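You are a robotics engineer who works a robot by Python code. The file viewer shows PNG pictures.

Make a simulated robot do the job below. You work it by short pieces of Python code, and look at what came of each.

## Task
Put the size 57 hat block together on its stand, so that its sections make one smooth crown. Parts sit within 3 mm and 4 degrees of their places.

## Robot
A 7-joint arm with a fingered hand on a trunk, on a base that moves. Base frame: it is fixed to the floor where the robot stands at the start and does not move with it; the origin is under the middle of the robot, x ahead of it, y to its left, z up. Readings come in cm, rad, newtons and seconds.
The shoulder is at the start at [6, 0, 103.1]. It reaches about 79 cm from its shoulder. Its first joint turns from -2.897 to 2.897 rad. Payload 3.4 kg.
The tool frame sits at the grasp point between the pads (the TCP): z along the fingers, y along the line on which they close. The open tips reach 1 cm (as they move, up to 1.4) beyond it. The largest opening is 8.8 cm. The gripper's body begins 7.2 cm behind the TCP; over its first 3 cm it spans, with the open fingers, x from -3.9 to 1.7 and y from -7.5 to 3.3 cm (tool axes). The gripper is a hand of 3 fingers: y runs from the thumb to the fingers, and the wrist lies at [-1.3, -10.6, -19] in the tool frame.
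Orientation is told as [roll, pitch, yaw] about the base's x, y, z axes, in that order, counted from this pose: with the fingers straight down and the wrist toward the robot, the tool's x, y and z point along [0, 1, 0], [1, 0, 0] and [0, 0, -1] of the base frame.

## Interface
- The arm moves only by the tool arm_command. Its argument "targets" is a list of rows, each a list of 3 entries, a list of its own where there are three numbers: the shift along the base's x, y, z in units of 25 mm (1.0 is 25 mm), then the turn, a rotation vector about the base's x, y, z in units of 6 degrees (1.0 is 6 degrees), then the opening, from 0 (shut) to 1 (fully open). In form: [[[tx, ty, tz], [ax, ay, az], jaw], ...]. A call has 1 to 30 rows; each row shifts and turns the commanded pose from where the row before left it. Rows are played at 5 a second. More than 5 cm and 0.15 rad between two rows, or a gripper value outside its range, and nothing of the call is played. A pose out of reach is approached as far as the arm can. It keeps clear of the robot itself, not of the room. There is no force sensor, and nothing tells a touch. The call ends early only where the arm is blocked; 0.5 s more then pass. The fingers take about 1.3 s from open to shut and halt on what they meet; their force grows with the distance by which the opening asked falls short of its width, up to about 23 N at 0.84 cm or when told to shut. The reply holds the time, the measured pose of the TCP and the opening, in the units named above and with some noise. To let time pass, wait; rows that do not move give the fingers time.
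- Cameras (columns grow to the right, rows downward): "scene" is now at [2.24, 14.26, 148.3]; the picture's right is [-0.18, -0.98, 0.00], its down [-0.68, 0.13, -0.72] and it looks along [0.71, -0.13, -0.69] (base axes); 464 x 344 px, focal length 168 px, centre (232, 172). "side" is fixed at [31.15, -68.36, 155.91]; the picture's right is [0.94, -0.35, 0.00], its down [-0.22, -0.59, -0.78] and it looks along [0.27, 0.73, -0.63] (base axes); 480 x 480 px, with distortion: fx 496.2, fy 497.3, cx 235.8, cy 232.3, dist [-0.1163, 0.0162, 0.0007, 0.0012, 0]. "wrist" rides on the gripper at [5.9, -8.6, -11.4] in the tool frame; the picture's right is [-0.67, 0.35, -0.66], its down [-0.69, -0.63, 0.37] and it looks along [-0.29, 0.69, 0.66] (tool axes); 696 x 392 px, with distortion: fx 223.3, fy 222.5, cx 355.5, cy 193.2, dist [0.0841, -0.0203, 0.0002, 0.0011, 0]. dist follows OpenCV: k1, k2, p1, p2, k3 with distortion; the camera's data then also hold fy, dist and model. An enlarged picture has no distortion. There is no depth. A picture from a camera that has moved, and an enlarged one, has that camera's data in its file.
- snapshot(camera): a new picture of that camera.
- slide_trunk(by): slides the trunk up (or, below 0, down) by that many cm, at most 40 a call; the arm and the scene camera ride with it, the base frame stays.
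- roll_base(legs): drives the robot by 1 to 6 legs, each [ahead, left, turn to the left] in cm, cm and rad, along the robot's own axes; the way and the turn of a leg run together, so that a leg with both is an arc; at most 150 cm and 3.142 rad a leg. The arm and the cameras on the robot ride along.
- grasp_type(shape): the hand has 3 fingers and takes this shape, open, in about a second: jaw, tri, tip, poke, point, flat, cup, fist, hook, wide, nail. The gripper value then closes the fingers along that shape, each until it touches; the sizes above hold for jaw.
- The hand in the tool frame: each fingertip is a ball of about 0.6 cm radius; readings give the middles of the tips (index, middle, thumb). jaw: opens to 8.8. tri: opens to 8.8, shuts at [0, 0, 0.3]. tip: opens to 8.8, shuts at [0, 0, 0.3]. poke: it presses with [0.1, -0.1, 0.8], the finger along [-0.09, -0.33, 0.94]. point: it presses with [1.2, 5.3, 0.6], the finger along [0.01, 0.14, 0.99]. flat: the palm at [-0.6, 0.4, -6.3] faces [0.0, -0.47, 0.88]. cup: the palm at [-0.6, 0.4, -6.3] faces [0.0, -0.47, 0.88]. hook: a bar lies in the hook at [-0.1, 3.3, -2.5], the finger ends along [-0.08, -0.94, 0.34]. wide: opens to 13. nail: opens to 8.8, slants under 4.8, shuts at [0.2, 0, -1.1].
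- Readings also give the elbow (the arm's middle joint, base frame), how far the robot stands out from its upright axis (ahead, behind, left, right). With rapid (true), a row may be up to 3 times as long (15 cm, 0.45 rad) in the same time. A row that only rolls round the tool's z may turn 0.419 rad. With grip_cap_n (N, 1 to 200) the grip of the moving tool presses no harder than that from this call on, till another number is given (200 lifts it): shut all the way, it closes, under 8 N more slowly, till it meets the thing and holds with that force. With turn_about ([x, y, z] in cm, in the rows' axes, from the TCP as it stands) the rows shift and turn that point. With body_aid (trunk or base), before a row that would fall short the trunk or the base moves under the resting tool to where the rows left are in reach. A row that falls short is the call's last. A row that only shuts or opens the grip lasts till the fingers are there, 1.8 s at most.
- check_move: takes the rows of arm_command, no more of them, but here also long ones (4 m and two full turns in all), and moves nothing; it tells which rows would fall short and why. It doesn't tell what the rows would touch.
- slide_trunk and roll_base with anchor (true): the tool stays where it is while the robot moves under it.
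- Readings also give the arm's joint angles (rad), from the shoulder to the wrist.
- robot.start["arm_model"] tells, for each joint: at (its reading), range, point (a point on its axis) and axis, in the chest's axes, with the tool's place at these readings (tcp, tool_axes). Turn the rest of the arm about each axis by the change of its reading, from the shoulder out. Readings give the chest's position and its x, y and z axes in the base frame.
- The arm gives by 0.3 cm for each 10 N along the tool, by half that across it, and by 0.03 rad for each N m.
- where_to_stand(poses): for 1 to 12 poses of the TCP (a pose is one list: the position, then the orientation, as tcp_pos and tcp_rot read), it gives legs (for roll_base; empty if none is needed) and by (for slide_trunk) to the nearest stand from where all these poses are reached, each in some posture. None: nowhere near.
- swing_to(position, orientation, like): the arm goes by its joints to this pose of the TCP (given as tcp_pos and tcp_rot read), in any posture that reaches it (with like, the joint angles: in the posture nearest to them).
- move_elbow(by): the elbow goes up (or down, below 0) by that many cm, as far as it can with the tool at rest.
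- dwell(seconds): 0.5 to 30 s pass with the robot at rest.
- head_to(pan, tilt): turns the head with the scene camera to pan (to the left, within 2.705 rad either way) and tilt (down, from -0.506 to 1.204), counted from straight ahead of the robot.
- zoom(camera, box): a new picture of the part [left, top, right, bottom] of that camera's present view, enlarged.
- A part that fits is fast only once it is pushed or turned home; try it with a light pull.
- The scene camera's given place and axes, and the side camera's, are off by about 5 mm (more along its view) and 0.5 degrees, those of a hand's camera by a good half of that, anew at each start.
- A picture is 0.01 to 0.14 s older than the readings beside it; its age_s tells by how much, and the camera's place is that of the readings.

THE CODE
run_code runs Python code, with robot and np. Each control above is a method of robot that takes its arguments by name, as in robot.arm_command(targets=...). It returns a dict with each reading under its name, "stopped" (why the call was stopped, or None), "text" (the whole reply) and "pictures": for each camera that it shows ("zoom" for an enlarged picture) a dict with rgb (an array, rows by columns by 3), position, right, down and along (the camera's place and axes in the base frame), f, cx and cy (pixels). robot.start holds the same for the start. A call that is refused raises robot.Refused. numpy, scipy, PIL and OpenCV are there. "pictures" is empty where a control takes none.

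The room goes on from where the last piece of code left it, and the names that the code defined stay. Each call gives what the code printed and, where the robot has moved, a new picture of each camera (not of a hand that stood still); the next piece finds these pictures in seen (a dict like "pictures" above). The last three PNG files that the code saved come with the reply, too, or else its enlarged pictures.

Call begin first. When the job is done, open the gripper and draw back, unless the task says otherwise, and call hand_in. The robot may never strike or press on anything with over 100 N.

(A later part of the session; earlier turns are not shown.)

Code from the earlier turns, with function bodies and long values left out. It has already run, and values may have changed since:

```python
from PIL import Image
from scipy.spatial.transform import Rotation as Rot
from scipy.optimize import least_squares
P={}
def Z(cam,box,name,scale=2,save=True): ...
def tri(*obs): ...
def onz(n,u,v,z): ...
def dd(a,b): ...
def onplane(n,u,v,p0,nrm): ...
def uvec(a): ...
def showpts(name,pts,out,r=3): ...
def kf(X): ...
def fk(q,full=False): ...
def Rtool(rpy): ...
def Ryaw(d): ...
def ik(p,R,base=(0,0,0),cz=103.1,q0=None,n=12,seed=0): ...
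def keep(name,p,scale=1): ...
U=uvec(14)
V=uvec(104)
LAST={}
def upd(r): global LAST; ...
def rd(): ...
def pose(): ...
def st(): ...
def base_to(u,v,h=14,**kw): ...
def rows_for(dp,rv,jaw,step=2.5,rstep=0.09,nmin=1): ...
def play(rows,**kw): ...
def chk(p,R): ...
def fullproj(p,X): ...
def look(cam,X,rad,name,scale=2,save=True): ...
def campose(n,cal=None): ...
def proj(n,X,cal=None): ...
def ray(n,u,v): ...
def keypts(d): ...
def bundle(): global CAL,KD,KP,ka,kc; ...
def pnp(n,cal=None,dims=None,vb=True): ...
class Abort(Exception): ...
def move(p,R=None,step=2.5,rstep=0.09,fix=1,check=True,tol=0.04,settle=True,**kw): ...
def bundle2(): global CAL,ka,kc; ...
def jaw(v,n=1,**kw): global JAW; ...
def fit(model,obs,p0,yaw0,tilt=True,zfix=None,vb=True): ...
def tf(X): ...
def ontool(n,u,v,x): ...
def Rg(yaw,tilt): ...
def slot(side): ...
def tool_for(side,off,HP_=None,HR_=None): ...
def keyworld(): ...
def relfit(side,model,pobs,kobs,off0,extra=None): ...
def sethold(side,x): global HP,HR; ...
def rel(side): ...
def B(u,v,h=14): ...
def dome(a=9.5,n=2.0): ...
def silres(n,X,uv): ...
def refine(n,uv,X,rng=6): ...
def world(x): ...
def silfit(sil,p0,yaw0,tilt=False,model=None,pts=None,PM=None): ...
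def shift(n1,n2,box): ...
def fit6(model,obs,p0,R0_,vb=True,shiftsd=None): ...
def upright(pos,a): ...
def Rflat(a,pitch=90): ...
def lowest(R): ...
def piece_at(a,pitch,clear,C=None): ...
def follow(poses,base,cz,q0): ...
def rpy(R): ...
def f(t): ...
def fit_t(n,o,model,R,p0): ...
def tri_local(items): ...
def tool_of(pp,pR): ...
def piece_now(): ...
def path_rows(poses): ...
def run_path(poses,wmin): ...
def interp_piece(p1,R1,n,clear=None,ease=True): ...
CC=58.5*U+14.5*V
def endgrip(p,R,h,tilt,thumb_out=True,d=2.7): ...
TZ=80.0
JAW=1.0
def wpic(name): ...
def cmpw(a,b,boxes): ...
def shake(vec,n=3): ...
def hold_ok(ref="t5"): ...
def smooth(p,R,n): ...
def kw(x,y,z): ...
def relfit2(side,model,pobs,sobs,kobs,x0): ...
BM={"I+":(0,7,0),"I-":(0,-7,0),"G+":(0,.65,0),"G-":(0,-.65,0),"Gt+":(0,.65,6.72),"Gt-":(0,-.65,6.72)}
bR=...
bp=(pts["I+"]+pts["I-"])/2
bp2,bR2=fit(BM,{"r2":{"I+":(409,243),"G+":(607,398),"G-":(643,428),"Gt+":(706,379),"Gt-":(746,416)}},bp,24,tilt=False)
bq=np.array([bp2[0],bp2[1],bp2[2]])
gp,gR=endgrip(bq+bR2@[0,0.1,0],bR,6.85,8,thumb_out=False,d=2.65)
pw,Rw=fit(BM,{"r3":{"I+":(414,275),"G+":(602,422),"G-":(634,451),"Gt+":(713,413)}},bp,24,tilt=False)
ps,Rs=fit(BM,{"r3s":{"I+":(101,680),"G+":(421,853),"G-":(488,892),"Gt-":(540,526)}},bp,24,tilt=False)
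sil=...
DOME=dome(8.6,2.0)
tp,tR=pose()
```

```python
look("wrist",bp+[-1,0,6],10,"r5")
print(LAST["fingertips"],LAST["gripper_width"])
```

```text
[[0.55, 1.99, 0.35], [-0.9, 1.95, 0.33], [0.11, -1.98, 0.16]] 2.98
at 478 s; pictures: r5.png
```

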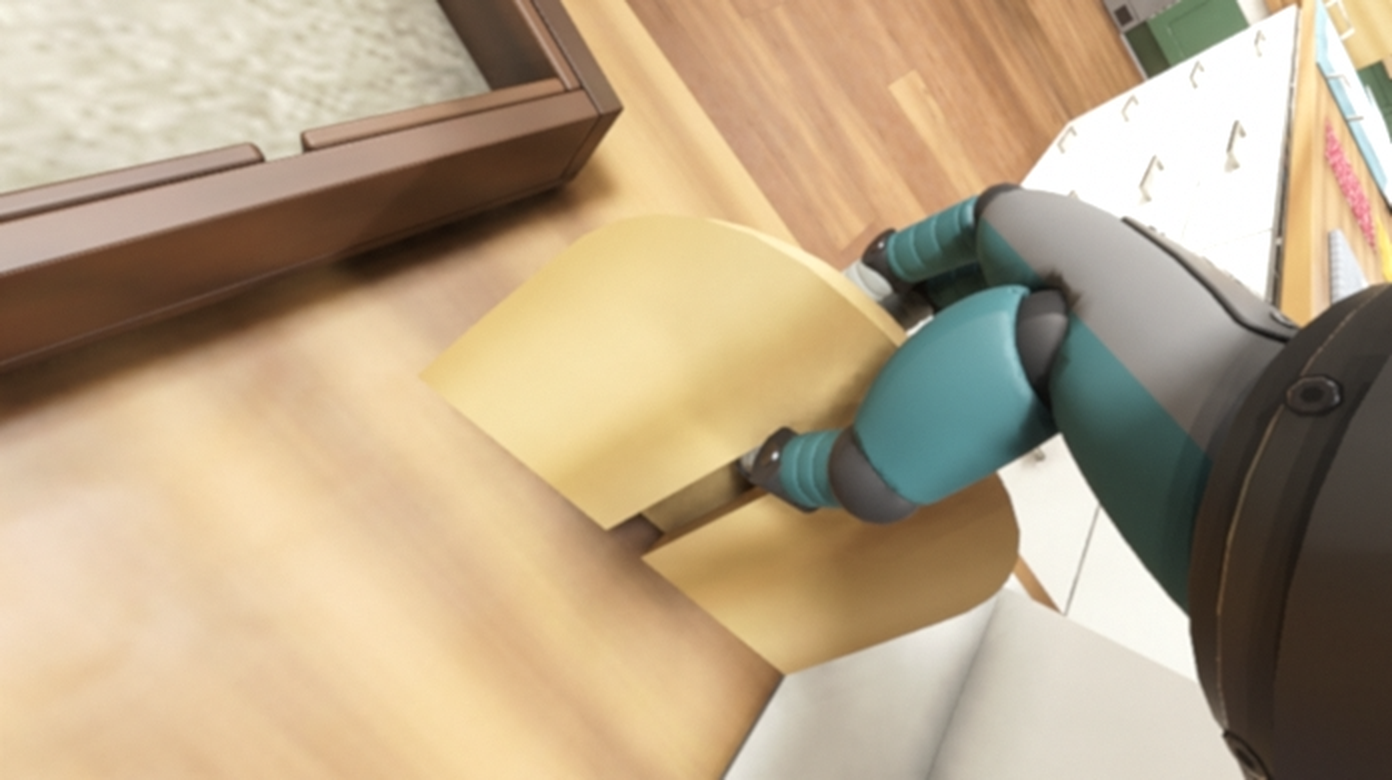

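```python
def genfit(model,pobs,sobs,p0,R0_,shifts={}):
    def T(x): return x[:3],R0_@Rot.from_rotvec(x[3:6]).as_matrix()
    def f(x,vb=False):
        p,R=T(x); res=[]
        for n in dict.fromkeys(list(pobs)+list(sobs)):
            sh=np.array(shifts.get(n,[0,0,0])); sc=np.linalg.norm(p+[0,0,4]-P[n]["position"])/P[n]["f"]/P[n]["scale"]
            if n in pobs:
                o=pobs[n]; e=(proj(n,np.array([model[k] for k in o],float)@R.T+p+sh)-np.array(list(o.values())))*sc; res.append(e.ravel()/0.04)
                if vb: print(n,np.linalg.norm(e,axis=1))
            if n in sobs:
                e=silres(n,DOME@R.T+p+sh,sobs[n])*sc; res.append(e/0.05)
                if vb: print(n,"sil",e)
        return np.concatenate(res)
    r=least_squares(f,np.r_[p0,0,0,0],x_scale=[1,1,1,.1,.1,.1],loss="soft_l1"); f(r.x,True); p,R=T(r.x)
    print("genfit",p,"ypr",Rot.from_matrix(R).as_euler("ZYX",degrees=True)); return p,R
pp,pR=genfit(BM,{"r5s":{"I+":(9,560),"G+":(326,749),"G-":(394,789)},"r5":{"I+":(419,376),"G+":(607,530),"G-":(641,559),"I-":(785,675)}},
 {"r5s":[(100,357),(185,172),(250,89),(310,57),(370,45),(440,50),(700,160),(780,213),(860,295),(900,365),(917,450)],"r5":[(500,306),(565,250),(620,221),(670,215),(740,226),(810,254),(900,637),(975,608),(1019,545),(1008,495)]},
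 pw+[-2,-1,2],Rw@Rot.from_euler("y",20,degrees=True).as_matrix(),{"r5s":ps-pw})
tp,tR=pose(); HP,HR=tR.T@(pp-tp),tR.T@pR
for t in LAST["fingertips"]: print(HR.T@(np.array(t)-HP))
print("clear",pp[2]+lowest(pR)-pw[2])
```

```text
r5s [0.02 0.01 0.02]
r5s sil [-0.03  0.01  0.   -0.02  0.02  0.05  0.07  0.06  0.01 -0.02 -0.06]
r5 [0.03 0.01 0.05 0.03]
r5 sil [-0.04  0.03  0.   -0.03 -0.02  0.03 -0.02 -0.01 -0.05 -0.02]
genfit [83.2  17.53 82.9 ] ypr [22.93 24.79  1.47]
[4.29 0.51 6.54]
[ 4.28 -0.94  6.6 ]
[ 0.45 -0.06  5.58]
clear 1.1168506757348382
at 478 s; pictures: none, as the robot has not moved
```

```python
COM=np.array([1.9,0,4.6]); TZ_=TZ; TZ=pw[2]
wpic("t1")
c_=pp+pR@COM
run_path(interp_piece(*piece_at(24,0,1.2,C=c_+0.5*V),16,clear=1.2),2.3)
wpic("t2")
rows=[]
for v in [[0,0,1.2],1.0*U,0.7*V]:
    for i in range(2): rows+=[[list(map(float,np.array(v)/2.5)),[0,0,0],JAW],[[0,0,0],[0,0,0],JAW],[list(map(float,-np.array(v)/2.5)),[0,0,0],JAW],[[0,0,0],[0,0,0],JAW]]
play(rows); rd(); st(); print(LAST["fingertips"]); wpic("t3")
Image.fromarray(np.vstack([P["t1"]["rgb"],P["t2"]["rgb"],P["t3"]["rgb"]])).save("cmp.png")
look("side",bp+[0,0,7],8,"r6s");
```

```text
tcp [87.07, 19.37, 87.41] rot deg [ -2.18 -16.79  25.5 ] w 2.93 q [0.389, 0.696, 0.447, 1.611, 0.302, -0.031, -0.691] elbow [48.07, 1.97, 119.23] base [23.22, 2.0, 0.244] cz 100.98
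tcp [86.82, 19.51, 87.27] rot deg [ -2.18 -16.79  25.5 ] w 3.06 q [0.389, 0.695, 0.447, 1.616, 0.286, -0.035, -0.675] elbow [48.28, 2.17, 119.16] base [23.22, 2.0, 0.244] cz 100.98
[[0.38, 1.91, 0.35], [-0.91, 1.96, 0.16], [-0.04, -2.22, 0.19]]
at 487 s; pictures: scene, wrist, side, cmp.png, r6s.png
```

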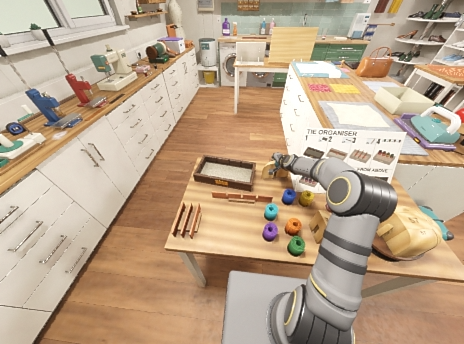

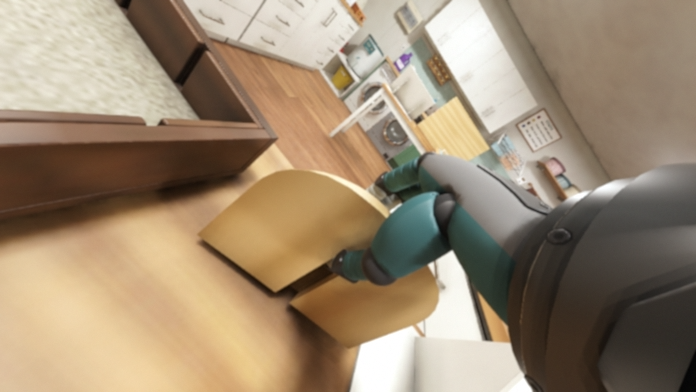

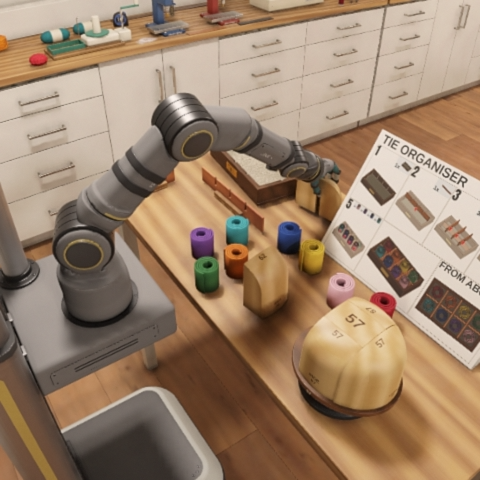

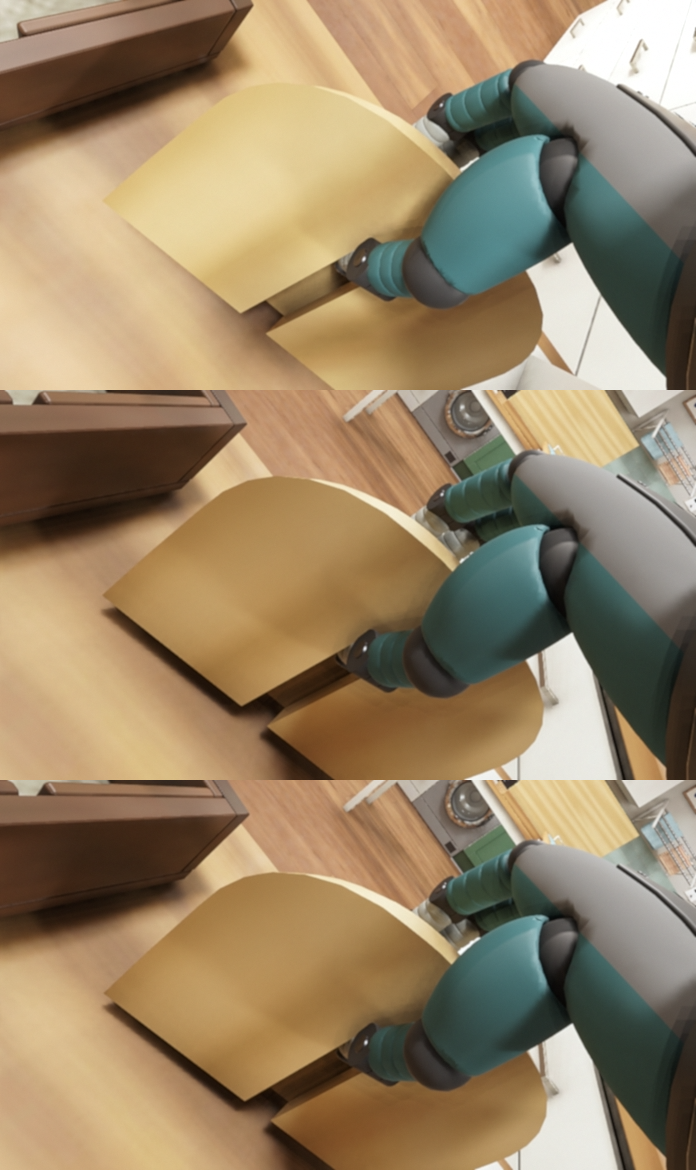

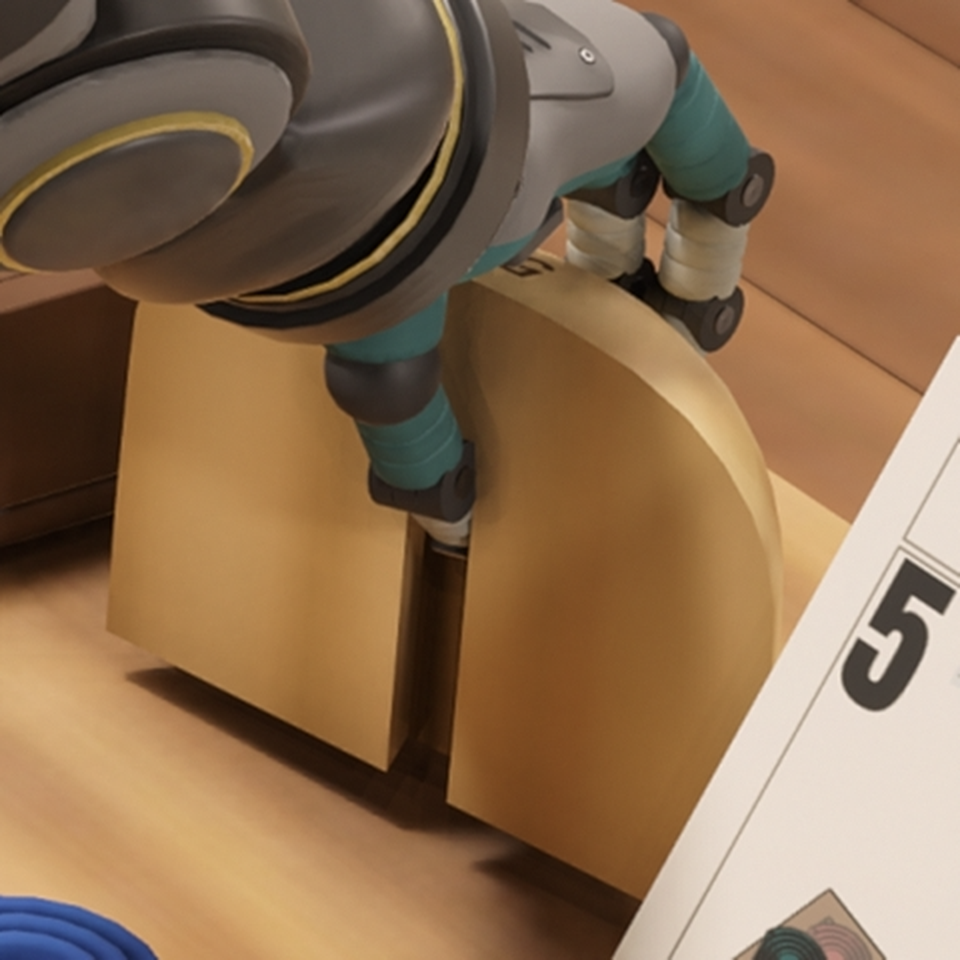

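```python
names=['rd','st','pose','upd','move','chk','play','rows_for','path_rows','run_path','smooth','hold_ok','wpic','cmpw','jaw','base_to','Rg','Ryaw','rpy','uvec','B','ik','follow','look','Z','proj','ray','tri','onz','fit','fit6','fit_t','silfit','genfit','relfit2','sethold','rel','slot','tool_for','endgrip','piece_now','tool_of','piece_at','interp_piece','lowest']
rd(); st()
from PIL import Image
for c in ("scene","side","wrist"):
    p=robot.snapshot(camera=c)["pictures"][c]
    Image.fromarray(p["rgb"]).resize((p["rgb"].shape[1]*2,p["rgb"].shape[0]*2),Image.LANCZOS).save(c+"_now.png")
print(LAST.keys()); print(LAST["head pan, tilt"]); print(piece_now()); print(U,V,CC)
```

```text
tcp [86.82, 19.52, 87.27] rot deg [ -2.18 -16.79  25.5 ] w 3.06 q [0.389, 0.695, 0.447, 1.616, 0.286, -0.035, -0.675] elbow [48.28, 2.17, 119.16] base [23.22, 2.0, 0.244] cz 100.98
dict_keys(['stopped', 'text', 'clock', 'tcp_pos', 'tcp_rot', 'gripper_width', 'shape', 'fingertips', 'joint angles', 'elbow', 'trunk travel left (down, up)', 'robot x, y, heading', 'stands out', 'chest position', 'chest axes', 'head pan, tilt'])
[0.098, 0.799]
(array([84.66, 18.69, 80.96]), array([[ 0.92, -0.4 ,  0.  ],
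       [ 0.4 ,  0.92,  0.  ],
       [-0.  ,  0.  ,  1.  ]]))
[0.97 0.24 0.  ] [-0.24  0.97  0.  ] [53.25 28.22  0.  ]
at 488 s; pictures: scene, wrist, side, scene_now.png, side_now.png, wrist_now.png
```

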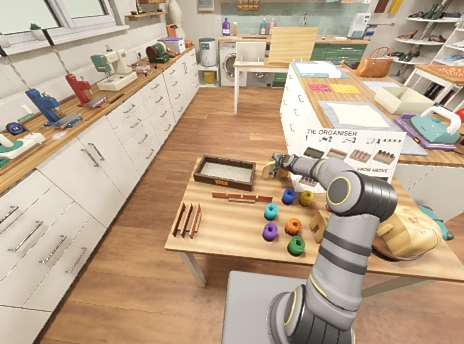

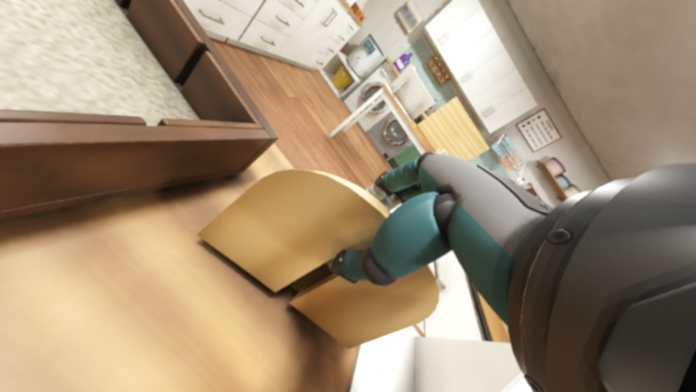

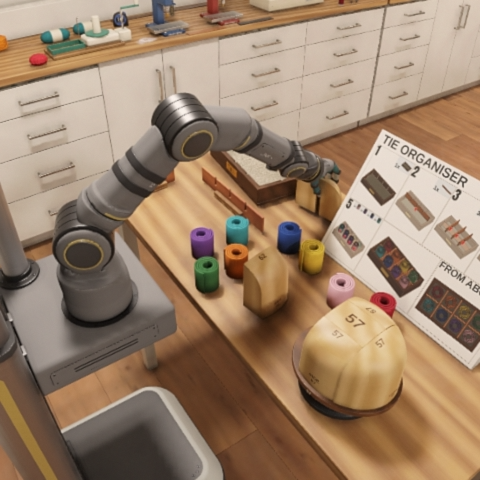

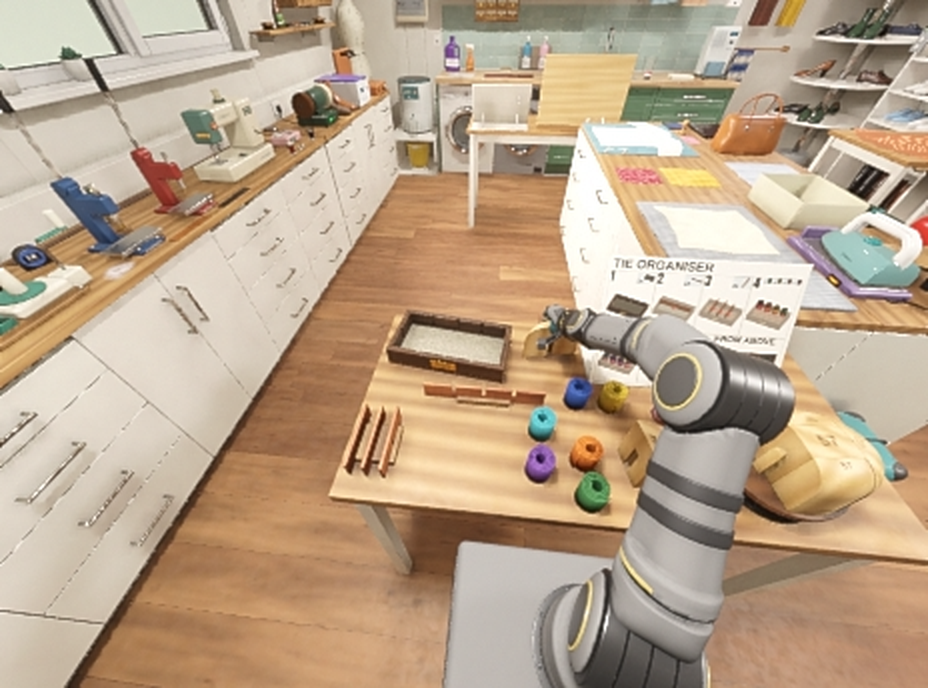

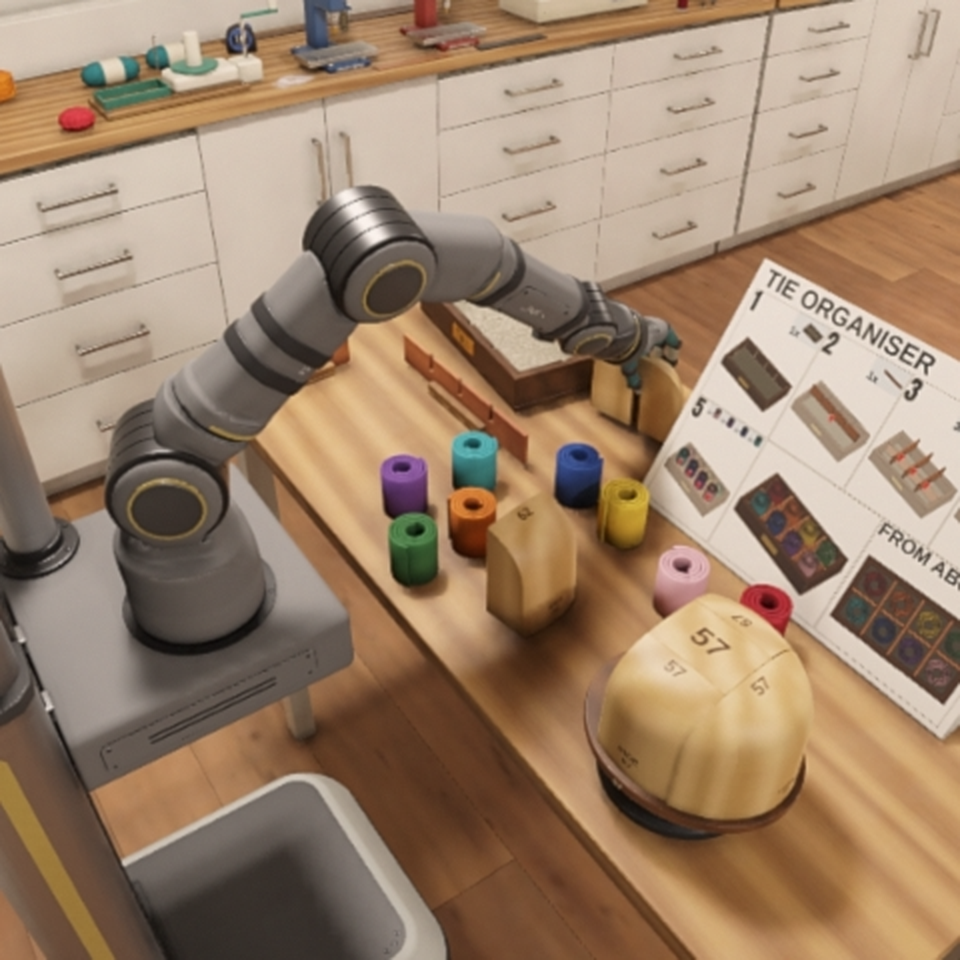

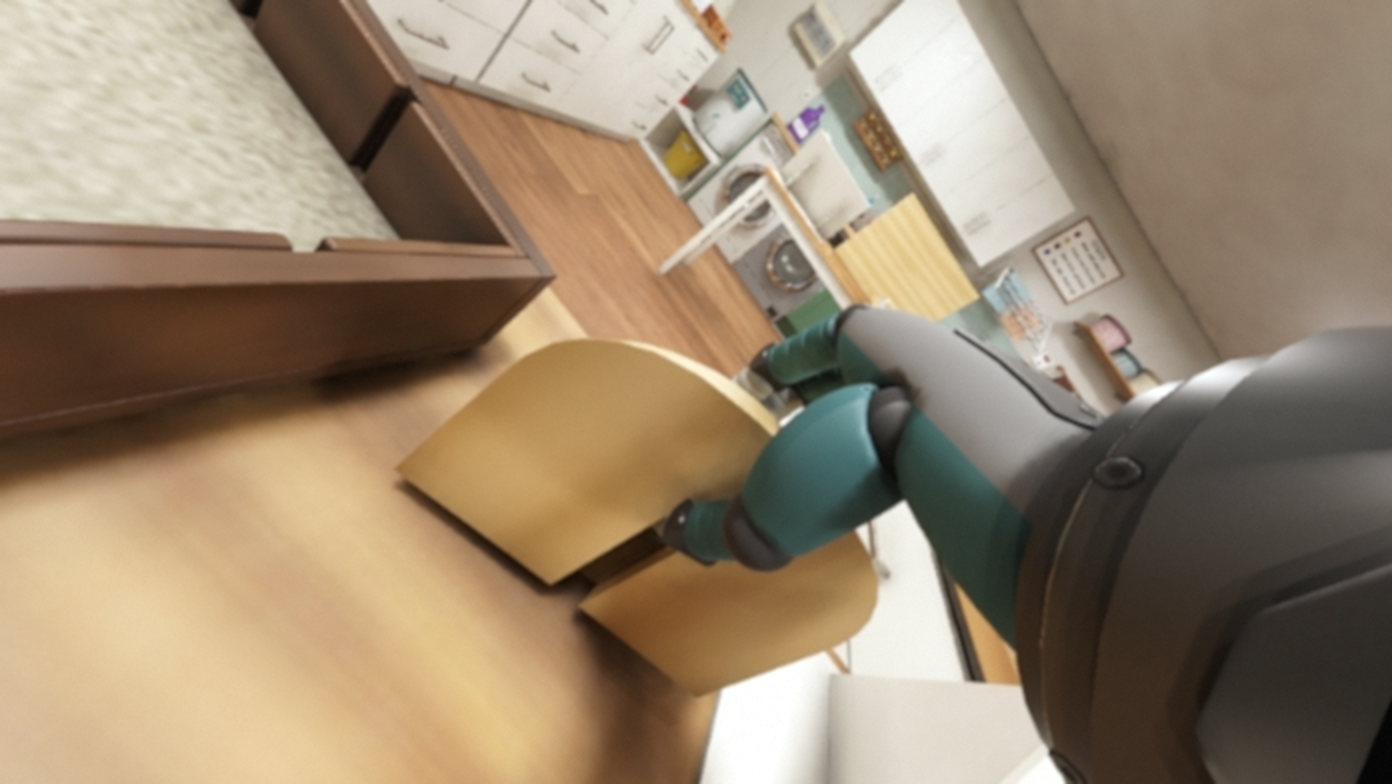

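```python
print(LAST["trunk travel left (down, up)"],LAST["fingertips"])
ip=58.5*U+12*V; ip[2]=TZ
Rp=Rot.from_euler("z",106,degrees=True).as_matrix()
tp,tR=tool_of(ip,Rp); print(tp,np.degrees(rpy(tR)))
for (u,v) in [(23,-3.7),(12,-3.7),(12,-10),(5,-10),(5,-3.7),(12,-20)]:
    for cz in (101,110):
        s=ik(tp,tR,B(u,v),cz,q0=LAST["joint angles"],n=6)
        print(u,v,cz,[(round(a,2),b.round(2)) for a,b,c in s[:2]])
wpic("b0")
```

```text
[-48.2, 10.8] [[0.38, 1.91, 0.35], [-0.91, 1.96, 0.16], [-0.04, -2.22, 0.19]]
[53.32 28.03 86.16] [ -2.21 -16.89 108.04]
23 -3.7 101 [(0.32, array([ 1.19,  1.46,  1.55,  2.25,  2.31, -0.74,  2.22])), (0.32, array([ 0.89,  0.53,  1.04,  2.25,  0.79,  0.72, -2.21]))]
23 -3.7 110 [(0.37, array([-0.25,  0.62, -0.18,  2.2 , -1.7 , -1.05,  0.35])), (0.37, array([ 1.02,  1.23,  1.13,  2.2 , -0.3 ,  0.43, -1.57]))]
12 -3.7 101 [(0.82, array([ 0.81,  1.07,  1.19,  1.74, -0.02,  0.77, -1.58])), (0.82, array([ 0.79,  1.03,  1.15,  1.74,  0.06,  0.77, -1.64]))]
12 -3.7 110 [(0.87, array([ 0.66,  1.15,  0.92,  1.7 ,  0.18,  0.68, -1.89])), (0.82, array([-0.28,  0.86, -0.27,  1.7 , -1.77, -1.19,  0.62]))]
12 -10 101 [(0.87, array([ 0.63,  1.06,  1.16,  1.7 ,  0.01,  0.67, -1.52])), (0.87, array([ 0.62,  1.05,  1.15,  1.7 ,  0.03,  0.67, -1.53]))]
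12 -10 110 [(0.91, array([ 0.36,  1.04,  0.73,  1.65,  0.58,  0.64, -2.07])), (0.89, array([-0.43,  0.88, -0.28,  1.65, -1.68, -1.12,  0.69]))]
5 -10 101 [(1.08, array([ 0.23,  0.97,  0.66,  1.29,  0.5 ,  0.93, -1.8 ])), (0.93, array([ 0.4 ,  1.13,  0.99,  1.29,  0.1 ,  0.88, -1.58]))]
5 -10 110 [(0.84, array([ 0.25,  1.22,  0.71,  1.23,  0.38,  0.82, -1.88])), (0.79, array([-0.38,  1.1 , -0.33,  1.23, -1.72, -1.22,  0.9 ]))]
5 -3.7 101 [(1.01, array([ 0.42,  0.98,  0.75,  1.34,  0.41,  0.99, -1.83])), (0.93, array([ 0.56,  1.13,  1.03,  1.34,  0.06,  0.96, -1.64]))]
5 -3.7 110 [(0.87, array([ 0.39,  1.19,  0.7 ,  1.28,  0.38,  0.9 , -1.95])), (0.76, array([ 0.49,  1.3 ,  0.91,  1.28,  0.09,  0.87, -1.8 ]))]
12 -20 101 [(1.04, array([-0.07,  0.78,  0.47,  1.53,  0.88,  0.73, -1.92])), (1.0, array([ 0.28,  1.06,  1.05,  1.53,  0.08,  0.58, -1.43]))]
12 -20 110 [(0.97, array([-0.66,  0.98, -0.32,  1.48, -1.55, -1.04,  0.85])), (0.88, array([ 0.16,  1.18,  0.83,  1.48,  0.37,  0.5 , -1.79]))]
at 488 s; pictures: 746_zoom.png
```

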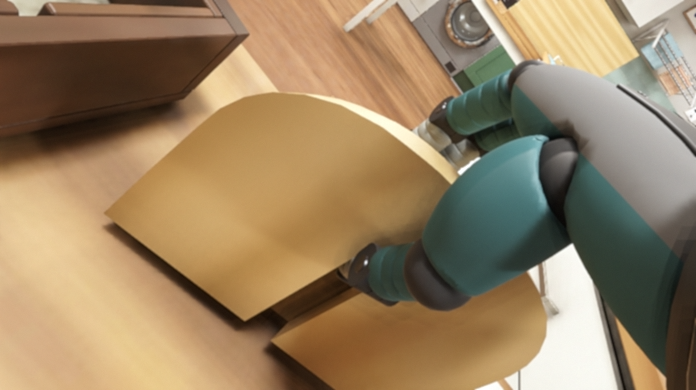

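```python
r=upd(robot.slide_trunk(by=8)); rd(); st()
wpic("b1")
BXB=[(90,190,150,240),(215,290,300,345),(500,290,570,370)]
print(P["b0"]["rgb"].shape)
print(cmpw("b0","b1",[(215,85,340,125),(330,240,400,300)]))
print(piece_now())
```

```text
tcp [86.87, 19.42, 95.37] rot deg [ -2.29 -16.79  25.55] w 3.06 q [0.4, 0.695, 0.461, 1.613, 0.52, -0.031, -0.915] elbow [48.46, 2.28, 126.74] base [23.22, 2.0, 0.244] cz 108.64
(390, 696, 3)
[(-0.2, 0.0, 0.88), (-0.2, 0.2, 0.98)]
(array([84.72, 18.58, 89.06]), array([[ 0.92, -0.4 ,  0.  ],
       [ 0.4 ,  0.92,  0.  ],
       [-0.  , -0.  ,  1.  ]]))
at 490 s; pictures: scene, wrist, side, 749_zoom.png
```

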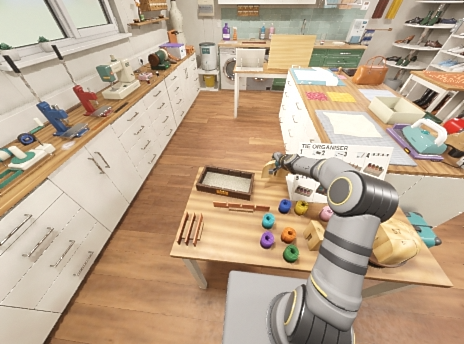

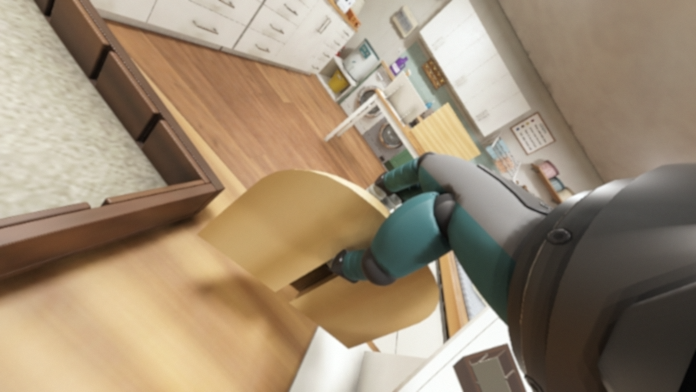

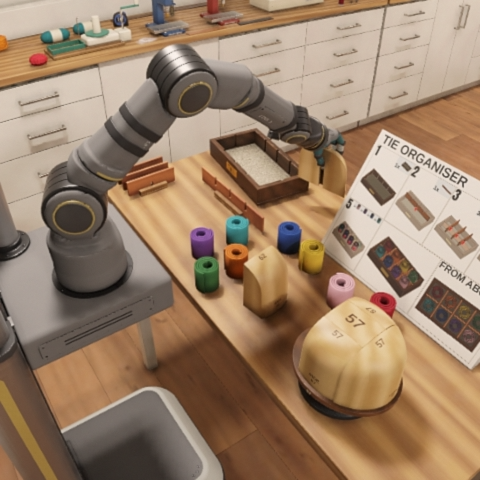

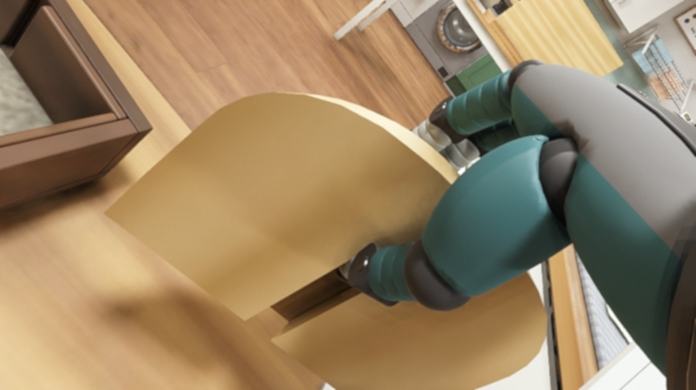

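```python
BXB=[(215,85,340,125),(330,240,400,300)]
base_to(11,-3.7); rd(); st()
wpic("b2"); print(cmpw("b0","b2",BXB)); pp,pR=piece_now(); print(pp@U,pp@V,pp[2])
tp,tR=tool_of(ip+[0,0,8],Rp)
def spath(p,R,n):
    p0,R0_=pose(); rv=Rot.from_matrix(R@R0_.T).as_rotvec(); out=[]
    for k in range(1,n+1):
        s=k/n; s=0.3*s+0.7*(3*s*s-2*s**3)
        out.append((p0+(np.array(p)-p0)*s,Rot.from_rotvec(rv*s).as_matrix()@R0_))
    return out
pa=spath(tp,tR,24)
print(follow(pa,LAST["robot x, y, heading"],LAST["chest position"][2],LAST["joint angles"]).round(2))
print(robot.check_move(targets=path_rows(pa))["text"])
```

```text
base u,v,h 11.503286178741696 -3.5482963644501644 13.80828286265284
tcp [75.55, 16.75, 95.39] rot deg [ -2.29 -16.79  25.67] w 3.05 q [0.4, 0.695, 0.461, 1.613, 0.52, -0.031, -0.915] elbow [37.13, -0.73, 126.78] base [12.03, -0.66, 0.241] cz 108.59
[(2.6, 5.2, 0.66), (0.6, 0.6, 0.95)]
75.06872466755361 -2.324589089181858 89.08140592684373
[[ 0.43  0.69  0.5   1.62  0.49 -0.02 -0.92  0.  ]
 [ 0.47  0.7   0.55  1.64  0.45 -0.02 -0.92  0.  ]
 [ 0.53  0.71  0.62  1.66  0.41 -0.01 -0.94  0.  ]
 [ 0.59  0.73  0.69  1.68  0.36  0.   -0.96  0.  ]
 [ 0.65  0.75  0.76  1.7   0.32  0.02 -0.99  0.  ]
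 [ 0.71  0.77  0.83  1.71  0.28  0.05 -1.02  0.  ]
 [ 0.76  0.79  0.89  1.73  0.24  0.08 -1.06  0.  ]
 [ 0.81  0.82  0.95  1.75  0.2   0.12 -1.1   0.  ]
 [ 0.84  0.85  1.    1.76  0.17  0.16 -1.15  0.  ]
 [ 0.87  0.88  1.04  1.77  0.14  0.21 -1.19  0.  ]
 [ 0.89  0.9   1.08  1.78  0.12  0.26 -1.23  0.  ]
 [ 0.91  0.93  1.1   1.78  0.1   0.31 -1.28  0.  ]
 [ 0.92  0.95  1.12  1.78  0.08  0.37 -1.32  0.  ]
 [ 0.92  0.97  1.14  1.78  0.07  0.42 -1.36  0.  ]
 [ 0.91  0.99  1.15  1.77  0.06  0.48 -1.39  0.  ]
 [ 0.9   1.    1.16  1.77  0.05  0.53 -1.43  0.  ]
 [ 0.89  1.01  1.17  1.76  0.04  0.58 -1.46  0.  ]
 [ 0.88  1.02  1.17  1.76  0.03  0.62 -1.49  0.  ]
 [ 0.86  1.03  1.18  1.75  0.03  0.66 -1.52  0.  ]
 [ 0.84  1.04  1.18  1.74  0.03  0.7  -1.54  0.  ]
 [ 0.82  1.04  1.17  1.73  0.03  0.73 -1.57  0.  ]
 [ 0.81  1.04  1.17  1.73  0.03  0.76 -1.59  0.  ]
 [ 0.8   1.04  1.17  1.72  0.03  0.78 -1.6   0.  ]
 [ 0.79  1.04  1.16  1.72  0.03  0.79 -1.61  0.  ]]
every row is in reach
fingertips at the last pose, as now bent (base frame): [[52.1, 29.6, 94.4], [53.5, 30.1, 94.5], [53.9, 26.1, 93.3]]
at 492 s; pictures: scene, wrist, side, 753_zoom.png
```

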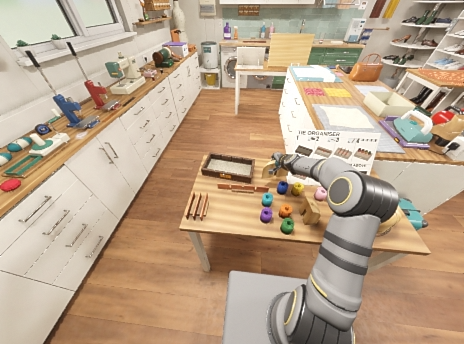

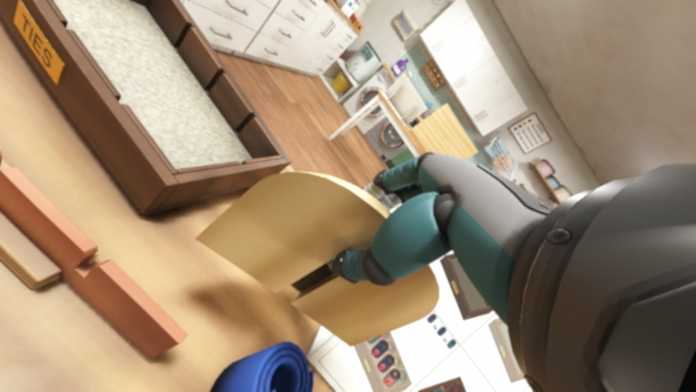

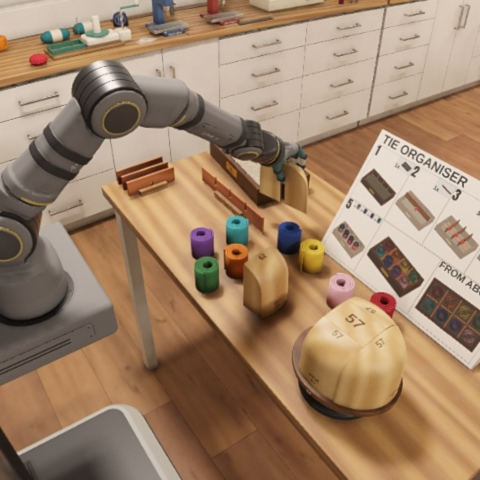

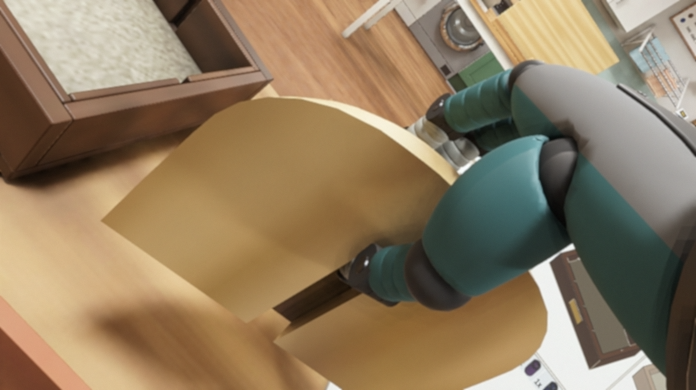

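```python
run_path(pa,2.0)
wpic("b3"); print(cmpw("b2","b3",BXB)); pp,pR=piece_now(); print(pp@U,pp@V,pp[2])
```

```text
tcp [53.36, 27.96, 94.18] rot deg [ -2.29 -16.79 108.06] w 3.08 q [0.799, 1.059, 1.182, 1.723, 0.002, 0.789, -1.592] elbow [39.24, -8.88, 120.25] base [12.03, -0.66, 0.241] cz 108.59
[(4.2, -5.4, 0.44), (-2.8, -1.6, 0.6)]
58.533200375871296 11.911661975380824 87.87140592684374
at 498 s; pictures: scene, wrist, side, 759_zoom.png
```

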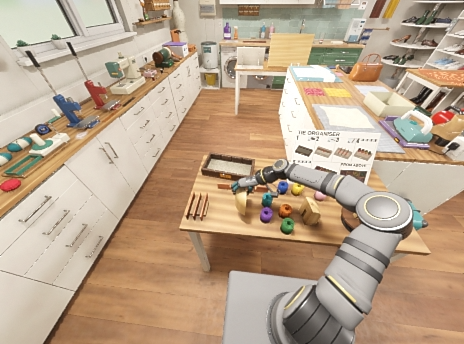

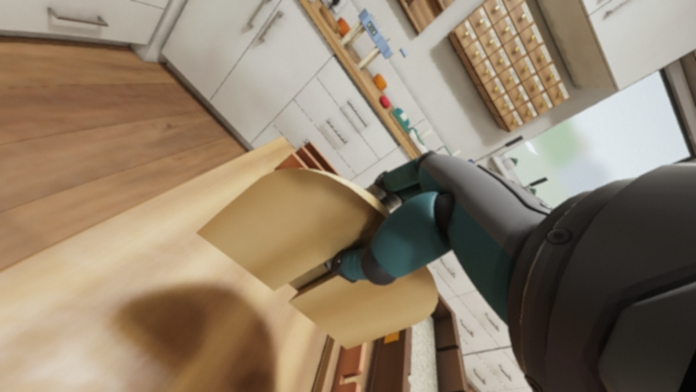

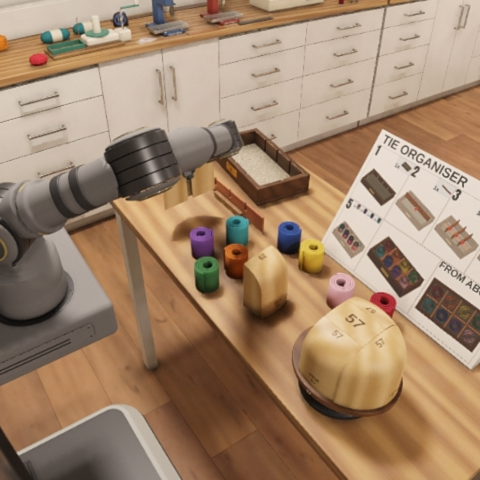

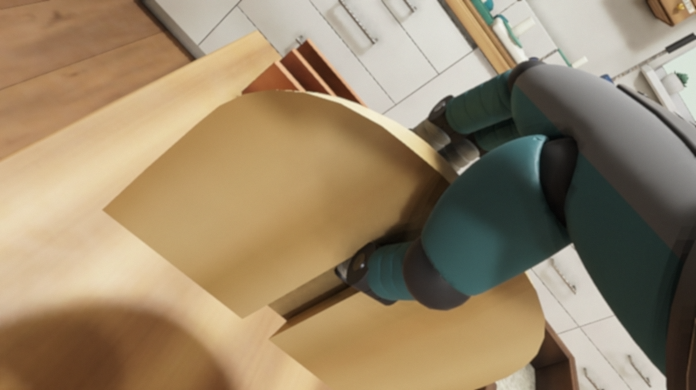

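```python
pp,pR=piece_now()
r=upd(robot.head_to(pan=0.25,tilt=0.95))
c=pp+pR@[1.5,0,4]
look("side",c,11,"k1s"); look("scene",c,11,"k1c"); look("wrist",c-[0,0,1],8,"k1w")
for n in ("k1s","k1c","k1w"):
    print(n,{k:proj(n,pR@np.array(v,float)+pp)[0].round(0).tolist() for k,v in BM.items()})
```

```text
k1s {'I+': [262.0, 758.0], 'I-': [774.0, 554.0], 'G+': [501.0, 663.0], 'G-': [549.0, 644.0], 'Gt+': [482.0, 417.0], 'Gt-': [532.0, 399.0]}
k1c {'I+': [480.0, 607.0], 'I-': [531.0, 261.0], 'G+': [505.0, 442.0], 'G-': [509.0, 410.0], 'Gt+': [535.0, 318.0], 'Gt-': [540.0, 285.0]}
k1w {'I+': [293.0, 272.0], 'I-': [799.0, 686.0], 'G+': [553.0, 485.0], 'G-': [599.0, 523.0], 'Gt+': [796.0, 352.0], 'Gt-': [845.0, 402.0]}
at 499 s; pictures: scene, wrist, side, k1s.png, k1c.png, k1w.png
```

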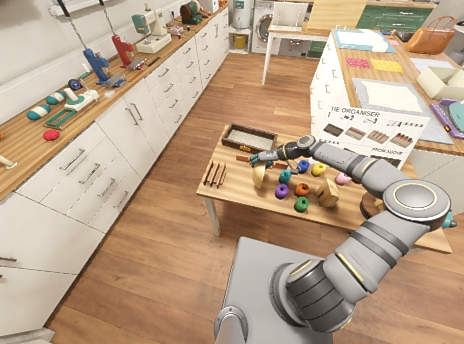

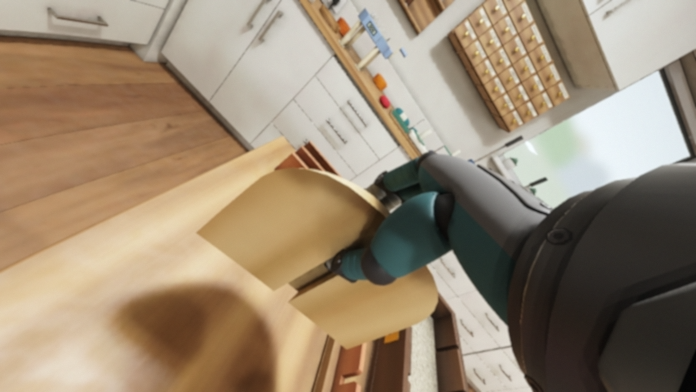

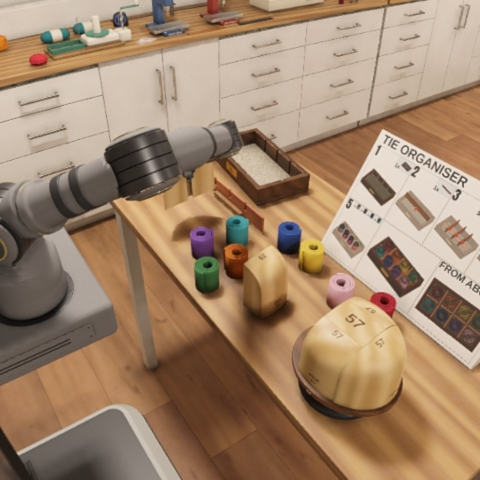

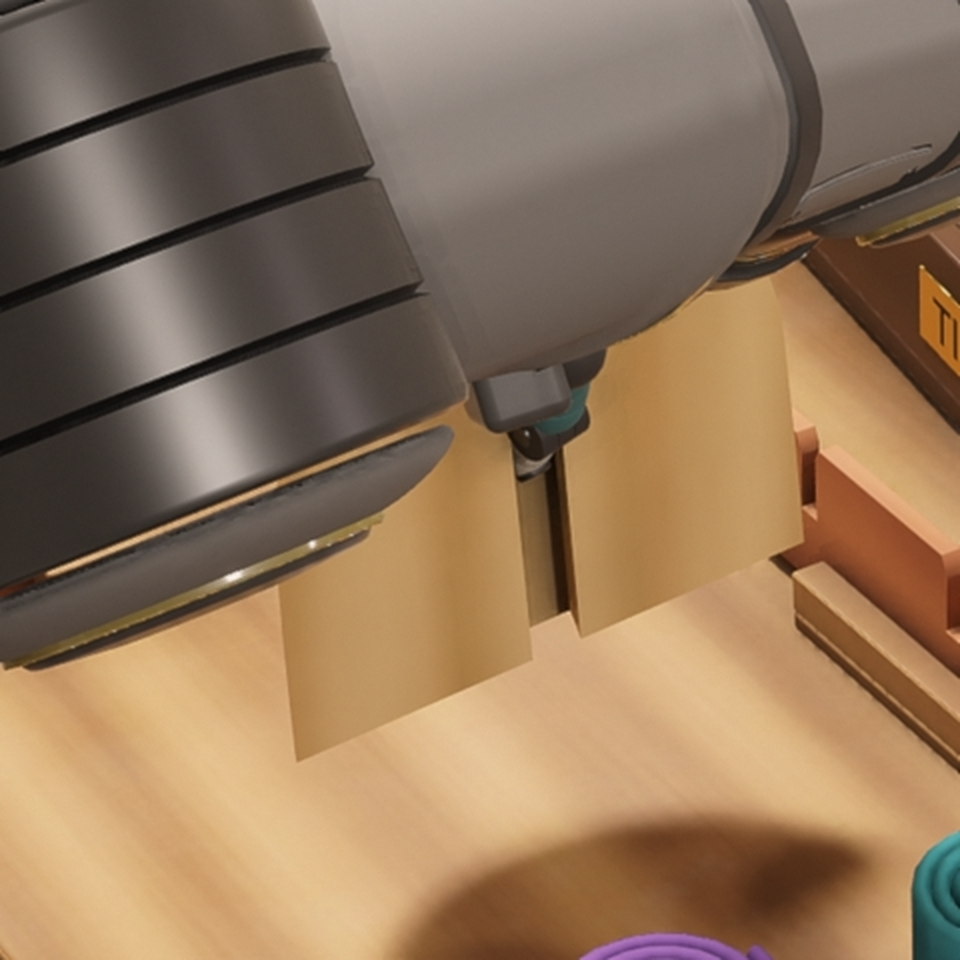

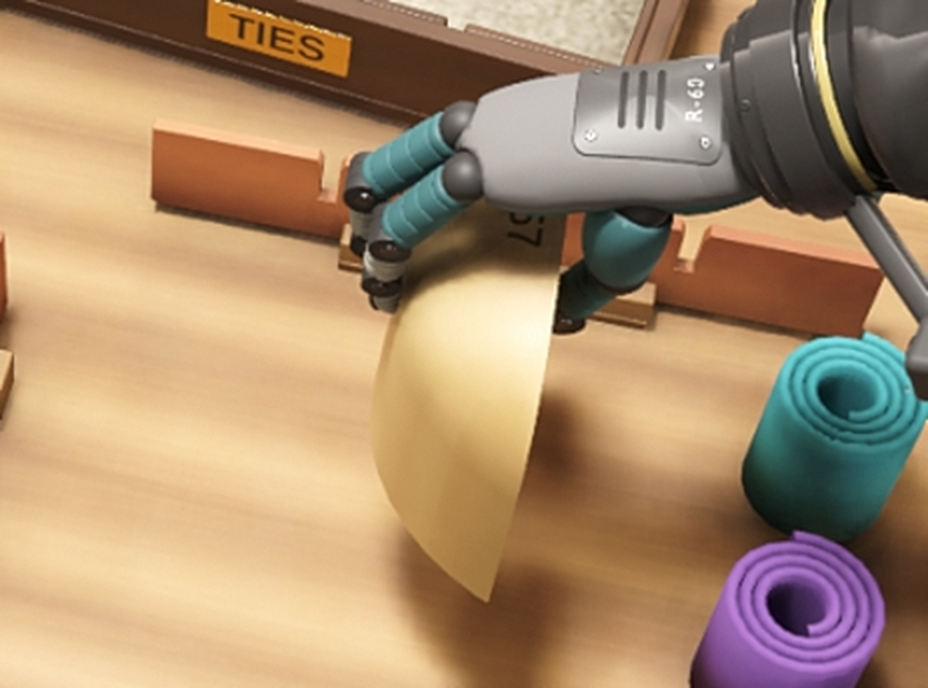

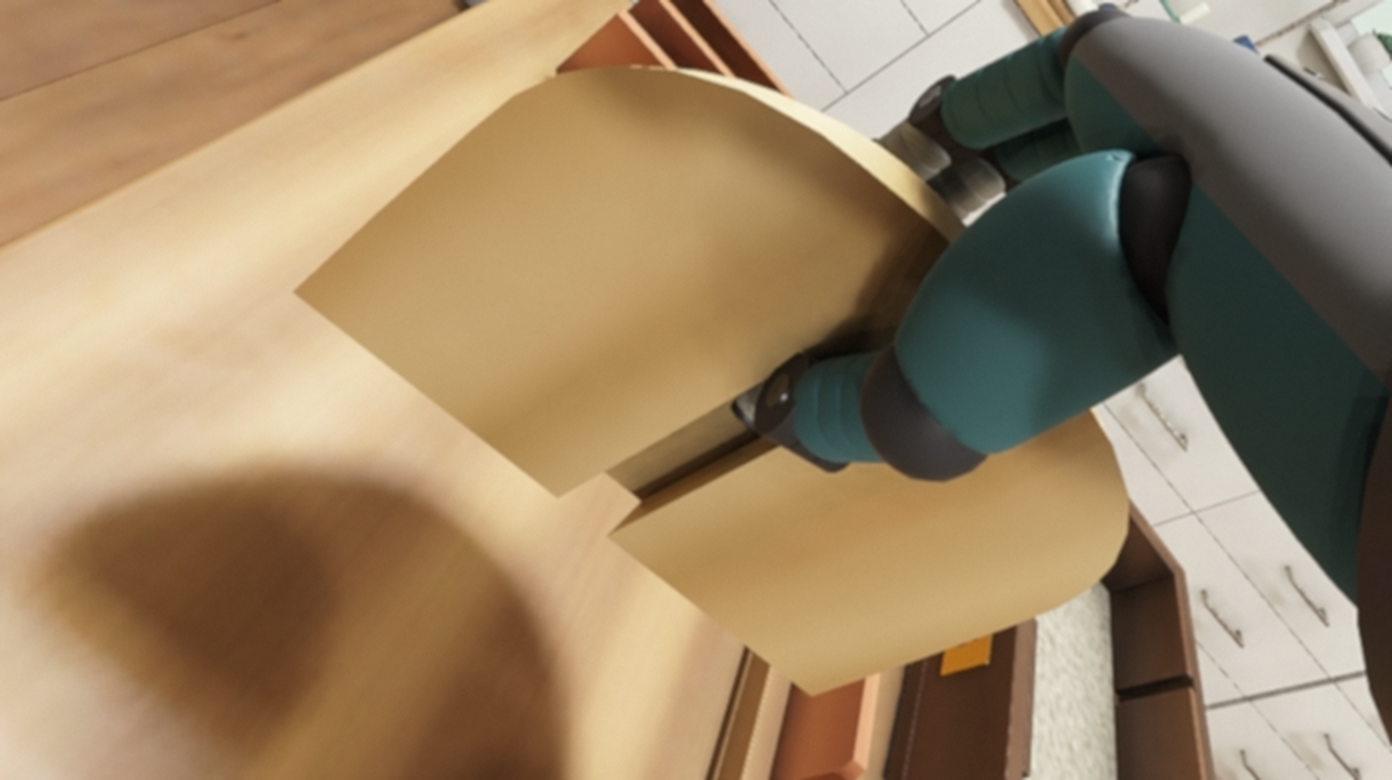

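```python
pobs={"k1s":{"I+":(297,762),"G+":(532,659),"G-":(582,638),"I-":(804,541)},
"k1w":{"I+":(294,292),"G+":(558,497),"G-":(608,536),"I-":(811,696)},"k1c":{"I+":(487,602)}}
sobs={"k1c":np.array([(372,400),(378,465),(420,548),(455,582),(548,330),(537,400),(515,490)],float),
"k1w":np.array([(400,198),(512,97),(620,66),(750,85),(1128,500),(1100,580),(1040,612),(900,664)],float),
"k1s":np.array([(280,600),(772,290),(790,420)],float)}
pw,Rw=genfit(BM,{"k1w":pobs["k1w"]},{"k1w":sobs["k1w"]},pp,pR)
ps,Rs=genfit(BM,{k:pobs[k] for k in("k1s","k1c")},{k:sobs[k] for k in("k1s","k1c")},pp,pR)
pa_,Ra_=genfit(BM,pobs,sobs,pp,pR)
print(pp,Rot.from_matrix(pR).as_euler("ZYX",degrees=True))
```

```text
k1w [0.01 0.03 0.04 0.02]
k1w sil [-0.07  0.05 -0.02 -0.    0.01  0.02 -0.03 -0.02]
genfit [54.2  25.7  87.83] ypr [106.16  -0.41  -1.74]
k1s [0.05 0.02 0.07 0.06]
k1s sil [-0.05  0.   -0.03]
k1c [0.28]
k1c sil [-0.01  0.06  0.25  0.28 -0.01  0.03 -0.01]
genfit [54.69 25.86 87.7 ] ypr [106.36  -0.71  -2.32]
k1s [0.4  0.36 0.43 0.4 ]
k1s sil [-0.44  0.33  0.31]
k1w [0.08 0.11 0.04 0.08]
k1w sil [-0.    0.12  0.01 -0.01 -0.09 -0.02 -0.05 -0.05]
k1c [0.01]
k1c sil [ 0.01 -0.02  0.08  0.08  0.01  0.03 -0.06]
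genfit [54.27 25.69 87.89] ypr [106.44  -0.16  -1.78]
[53.91 25.72 87.87] [106.     0.1   -0.09]
at 499 s; pictures: none, as the robot has not moved
```

```python
tp,tR=pose(); HP,HR=tR.T@(pw-tp),tR.T@Rw
TZ=TZ_
ip2=58.3*U+12.5*V; ip2[2]=TZ
tp,tR=tool_of(ip2+[0,0,0.7],Rp)
run_path(spath(tp,tR,10),2.0)
pp,pR=piece_now(); print(pp,Rot.from_matrix(pR).as_euler("ZYX",degrees=True))
c=pp+pR@[1.5,0,4]
look("side",c,11,"k2s"); look("scene",c,11,"k2c"); look("wrist",c-[0,0,1],8,"k2w")
for n in ("k2s","k2c","k2w"):
    print(n,{k:proj(n,pR@np.array(v,float)+pp)[0].round(0).tolist() for k,v in BM.items()})
```

```text
tcp [52.8, 28.54, 86.91] rot deg [ -0.63 -16.62 107.49] w 3.08 q [0.719, 1.211, 1.066, 1.686, -0.051, 0.707, -1.658] elbow [41.54, -7.95, 116.51] base [12.03, -0.66, 0.241] cz 108.59
[53.47 26.21 80.57] [106.06  -0.2   -0.16]
k2s {'I+': [260.0, 764.0], 'I-': [773.0, 546.0], 'G+': [500.0, 662.0], 'G-': [547.0, 642.0], 'Gt+': [481.0, 426.0], 'Gt-': [530.0, 406.0]}
k2c {'I+': [479.0, 610.0], 'I-': [534.0, 251.0], 'G+': [505.0, 439.0], 'G-': [510.0, 405.0], 'Gt+': [533.0, 326.0], 'Gt-': [538.0, 291.0]}
k2w {'I+': [292.0, 281.0], 'I-': [808.0, 684.0], 'G+': [556.0, 487.0], 'G-': [603.0, 524.0], 'Gt+': [789.0, 352.0], 'Gt-': [841.0, 401.0]}
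at 502 s; pictures: scene, wrist, side, k2s.png, k2c.png, k2w.png
```

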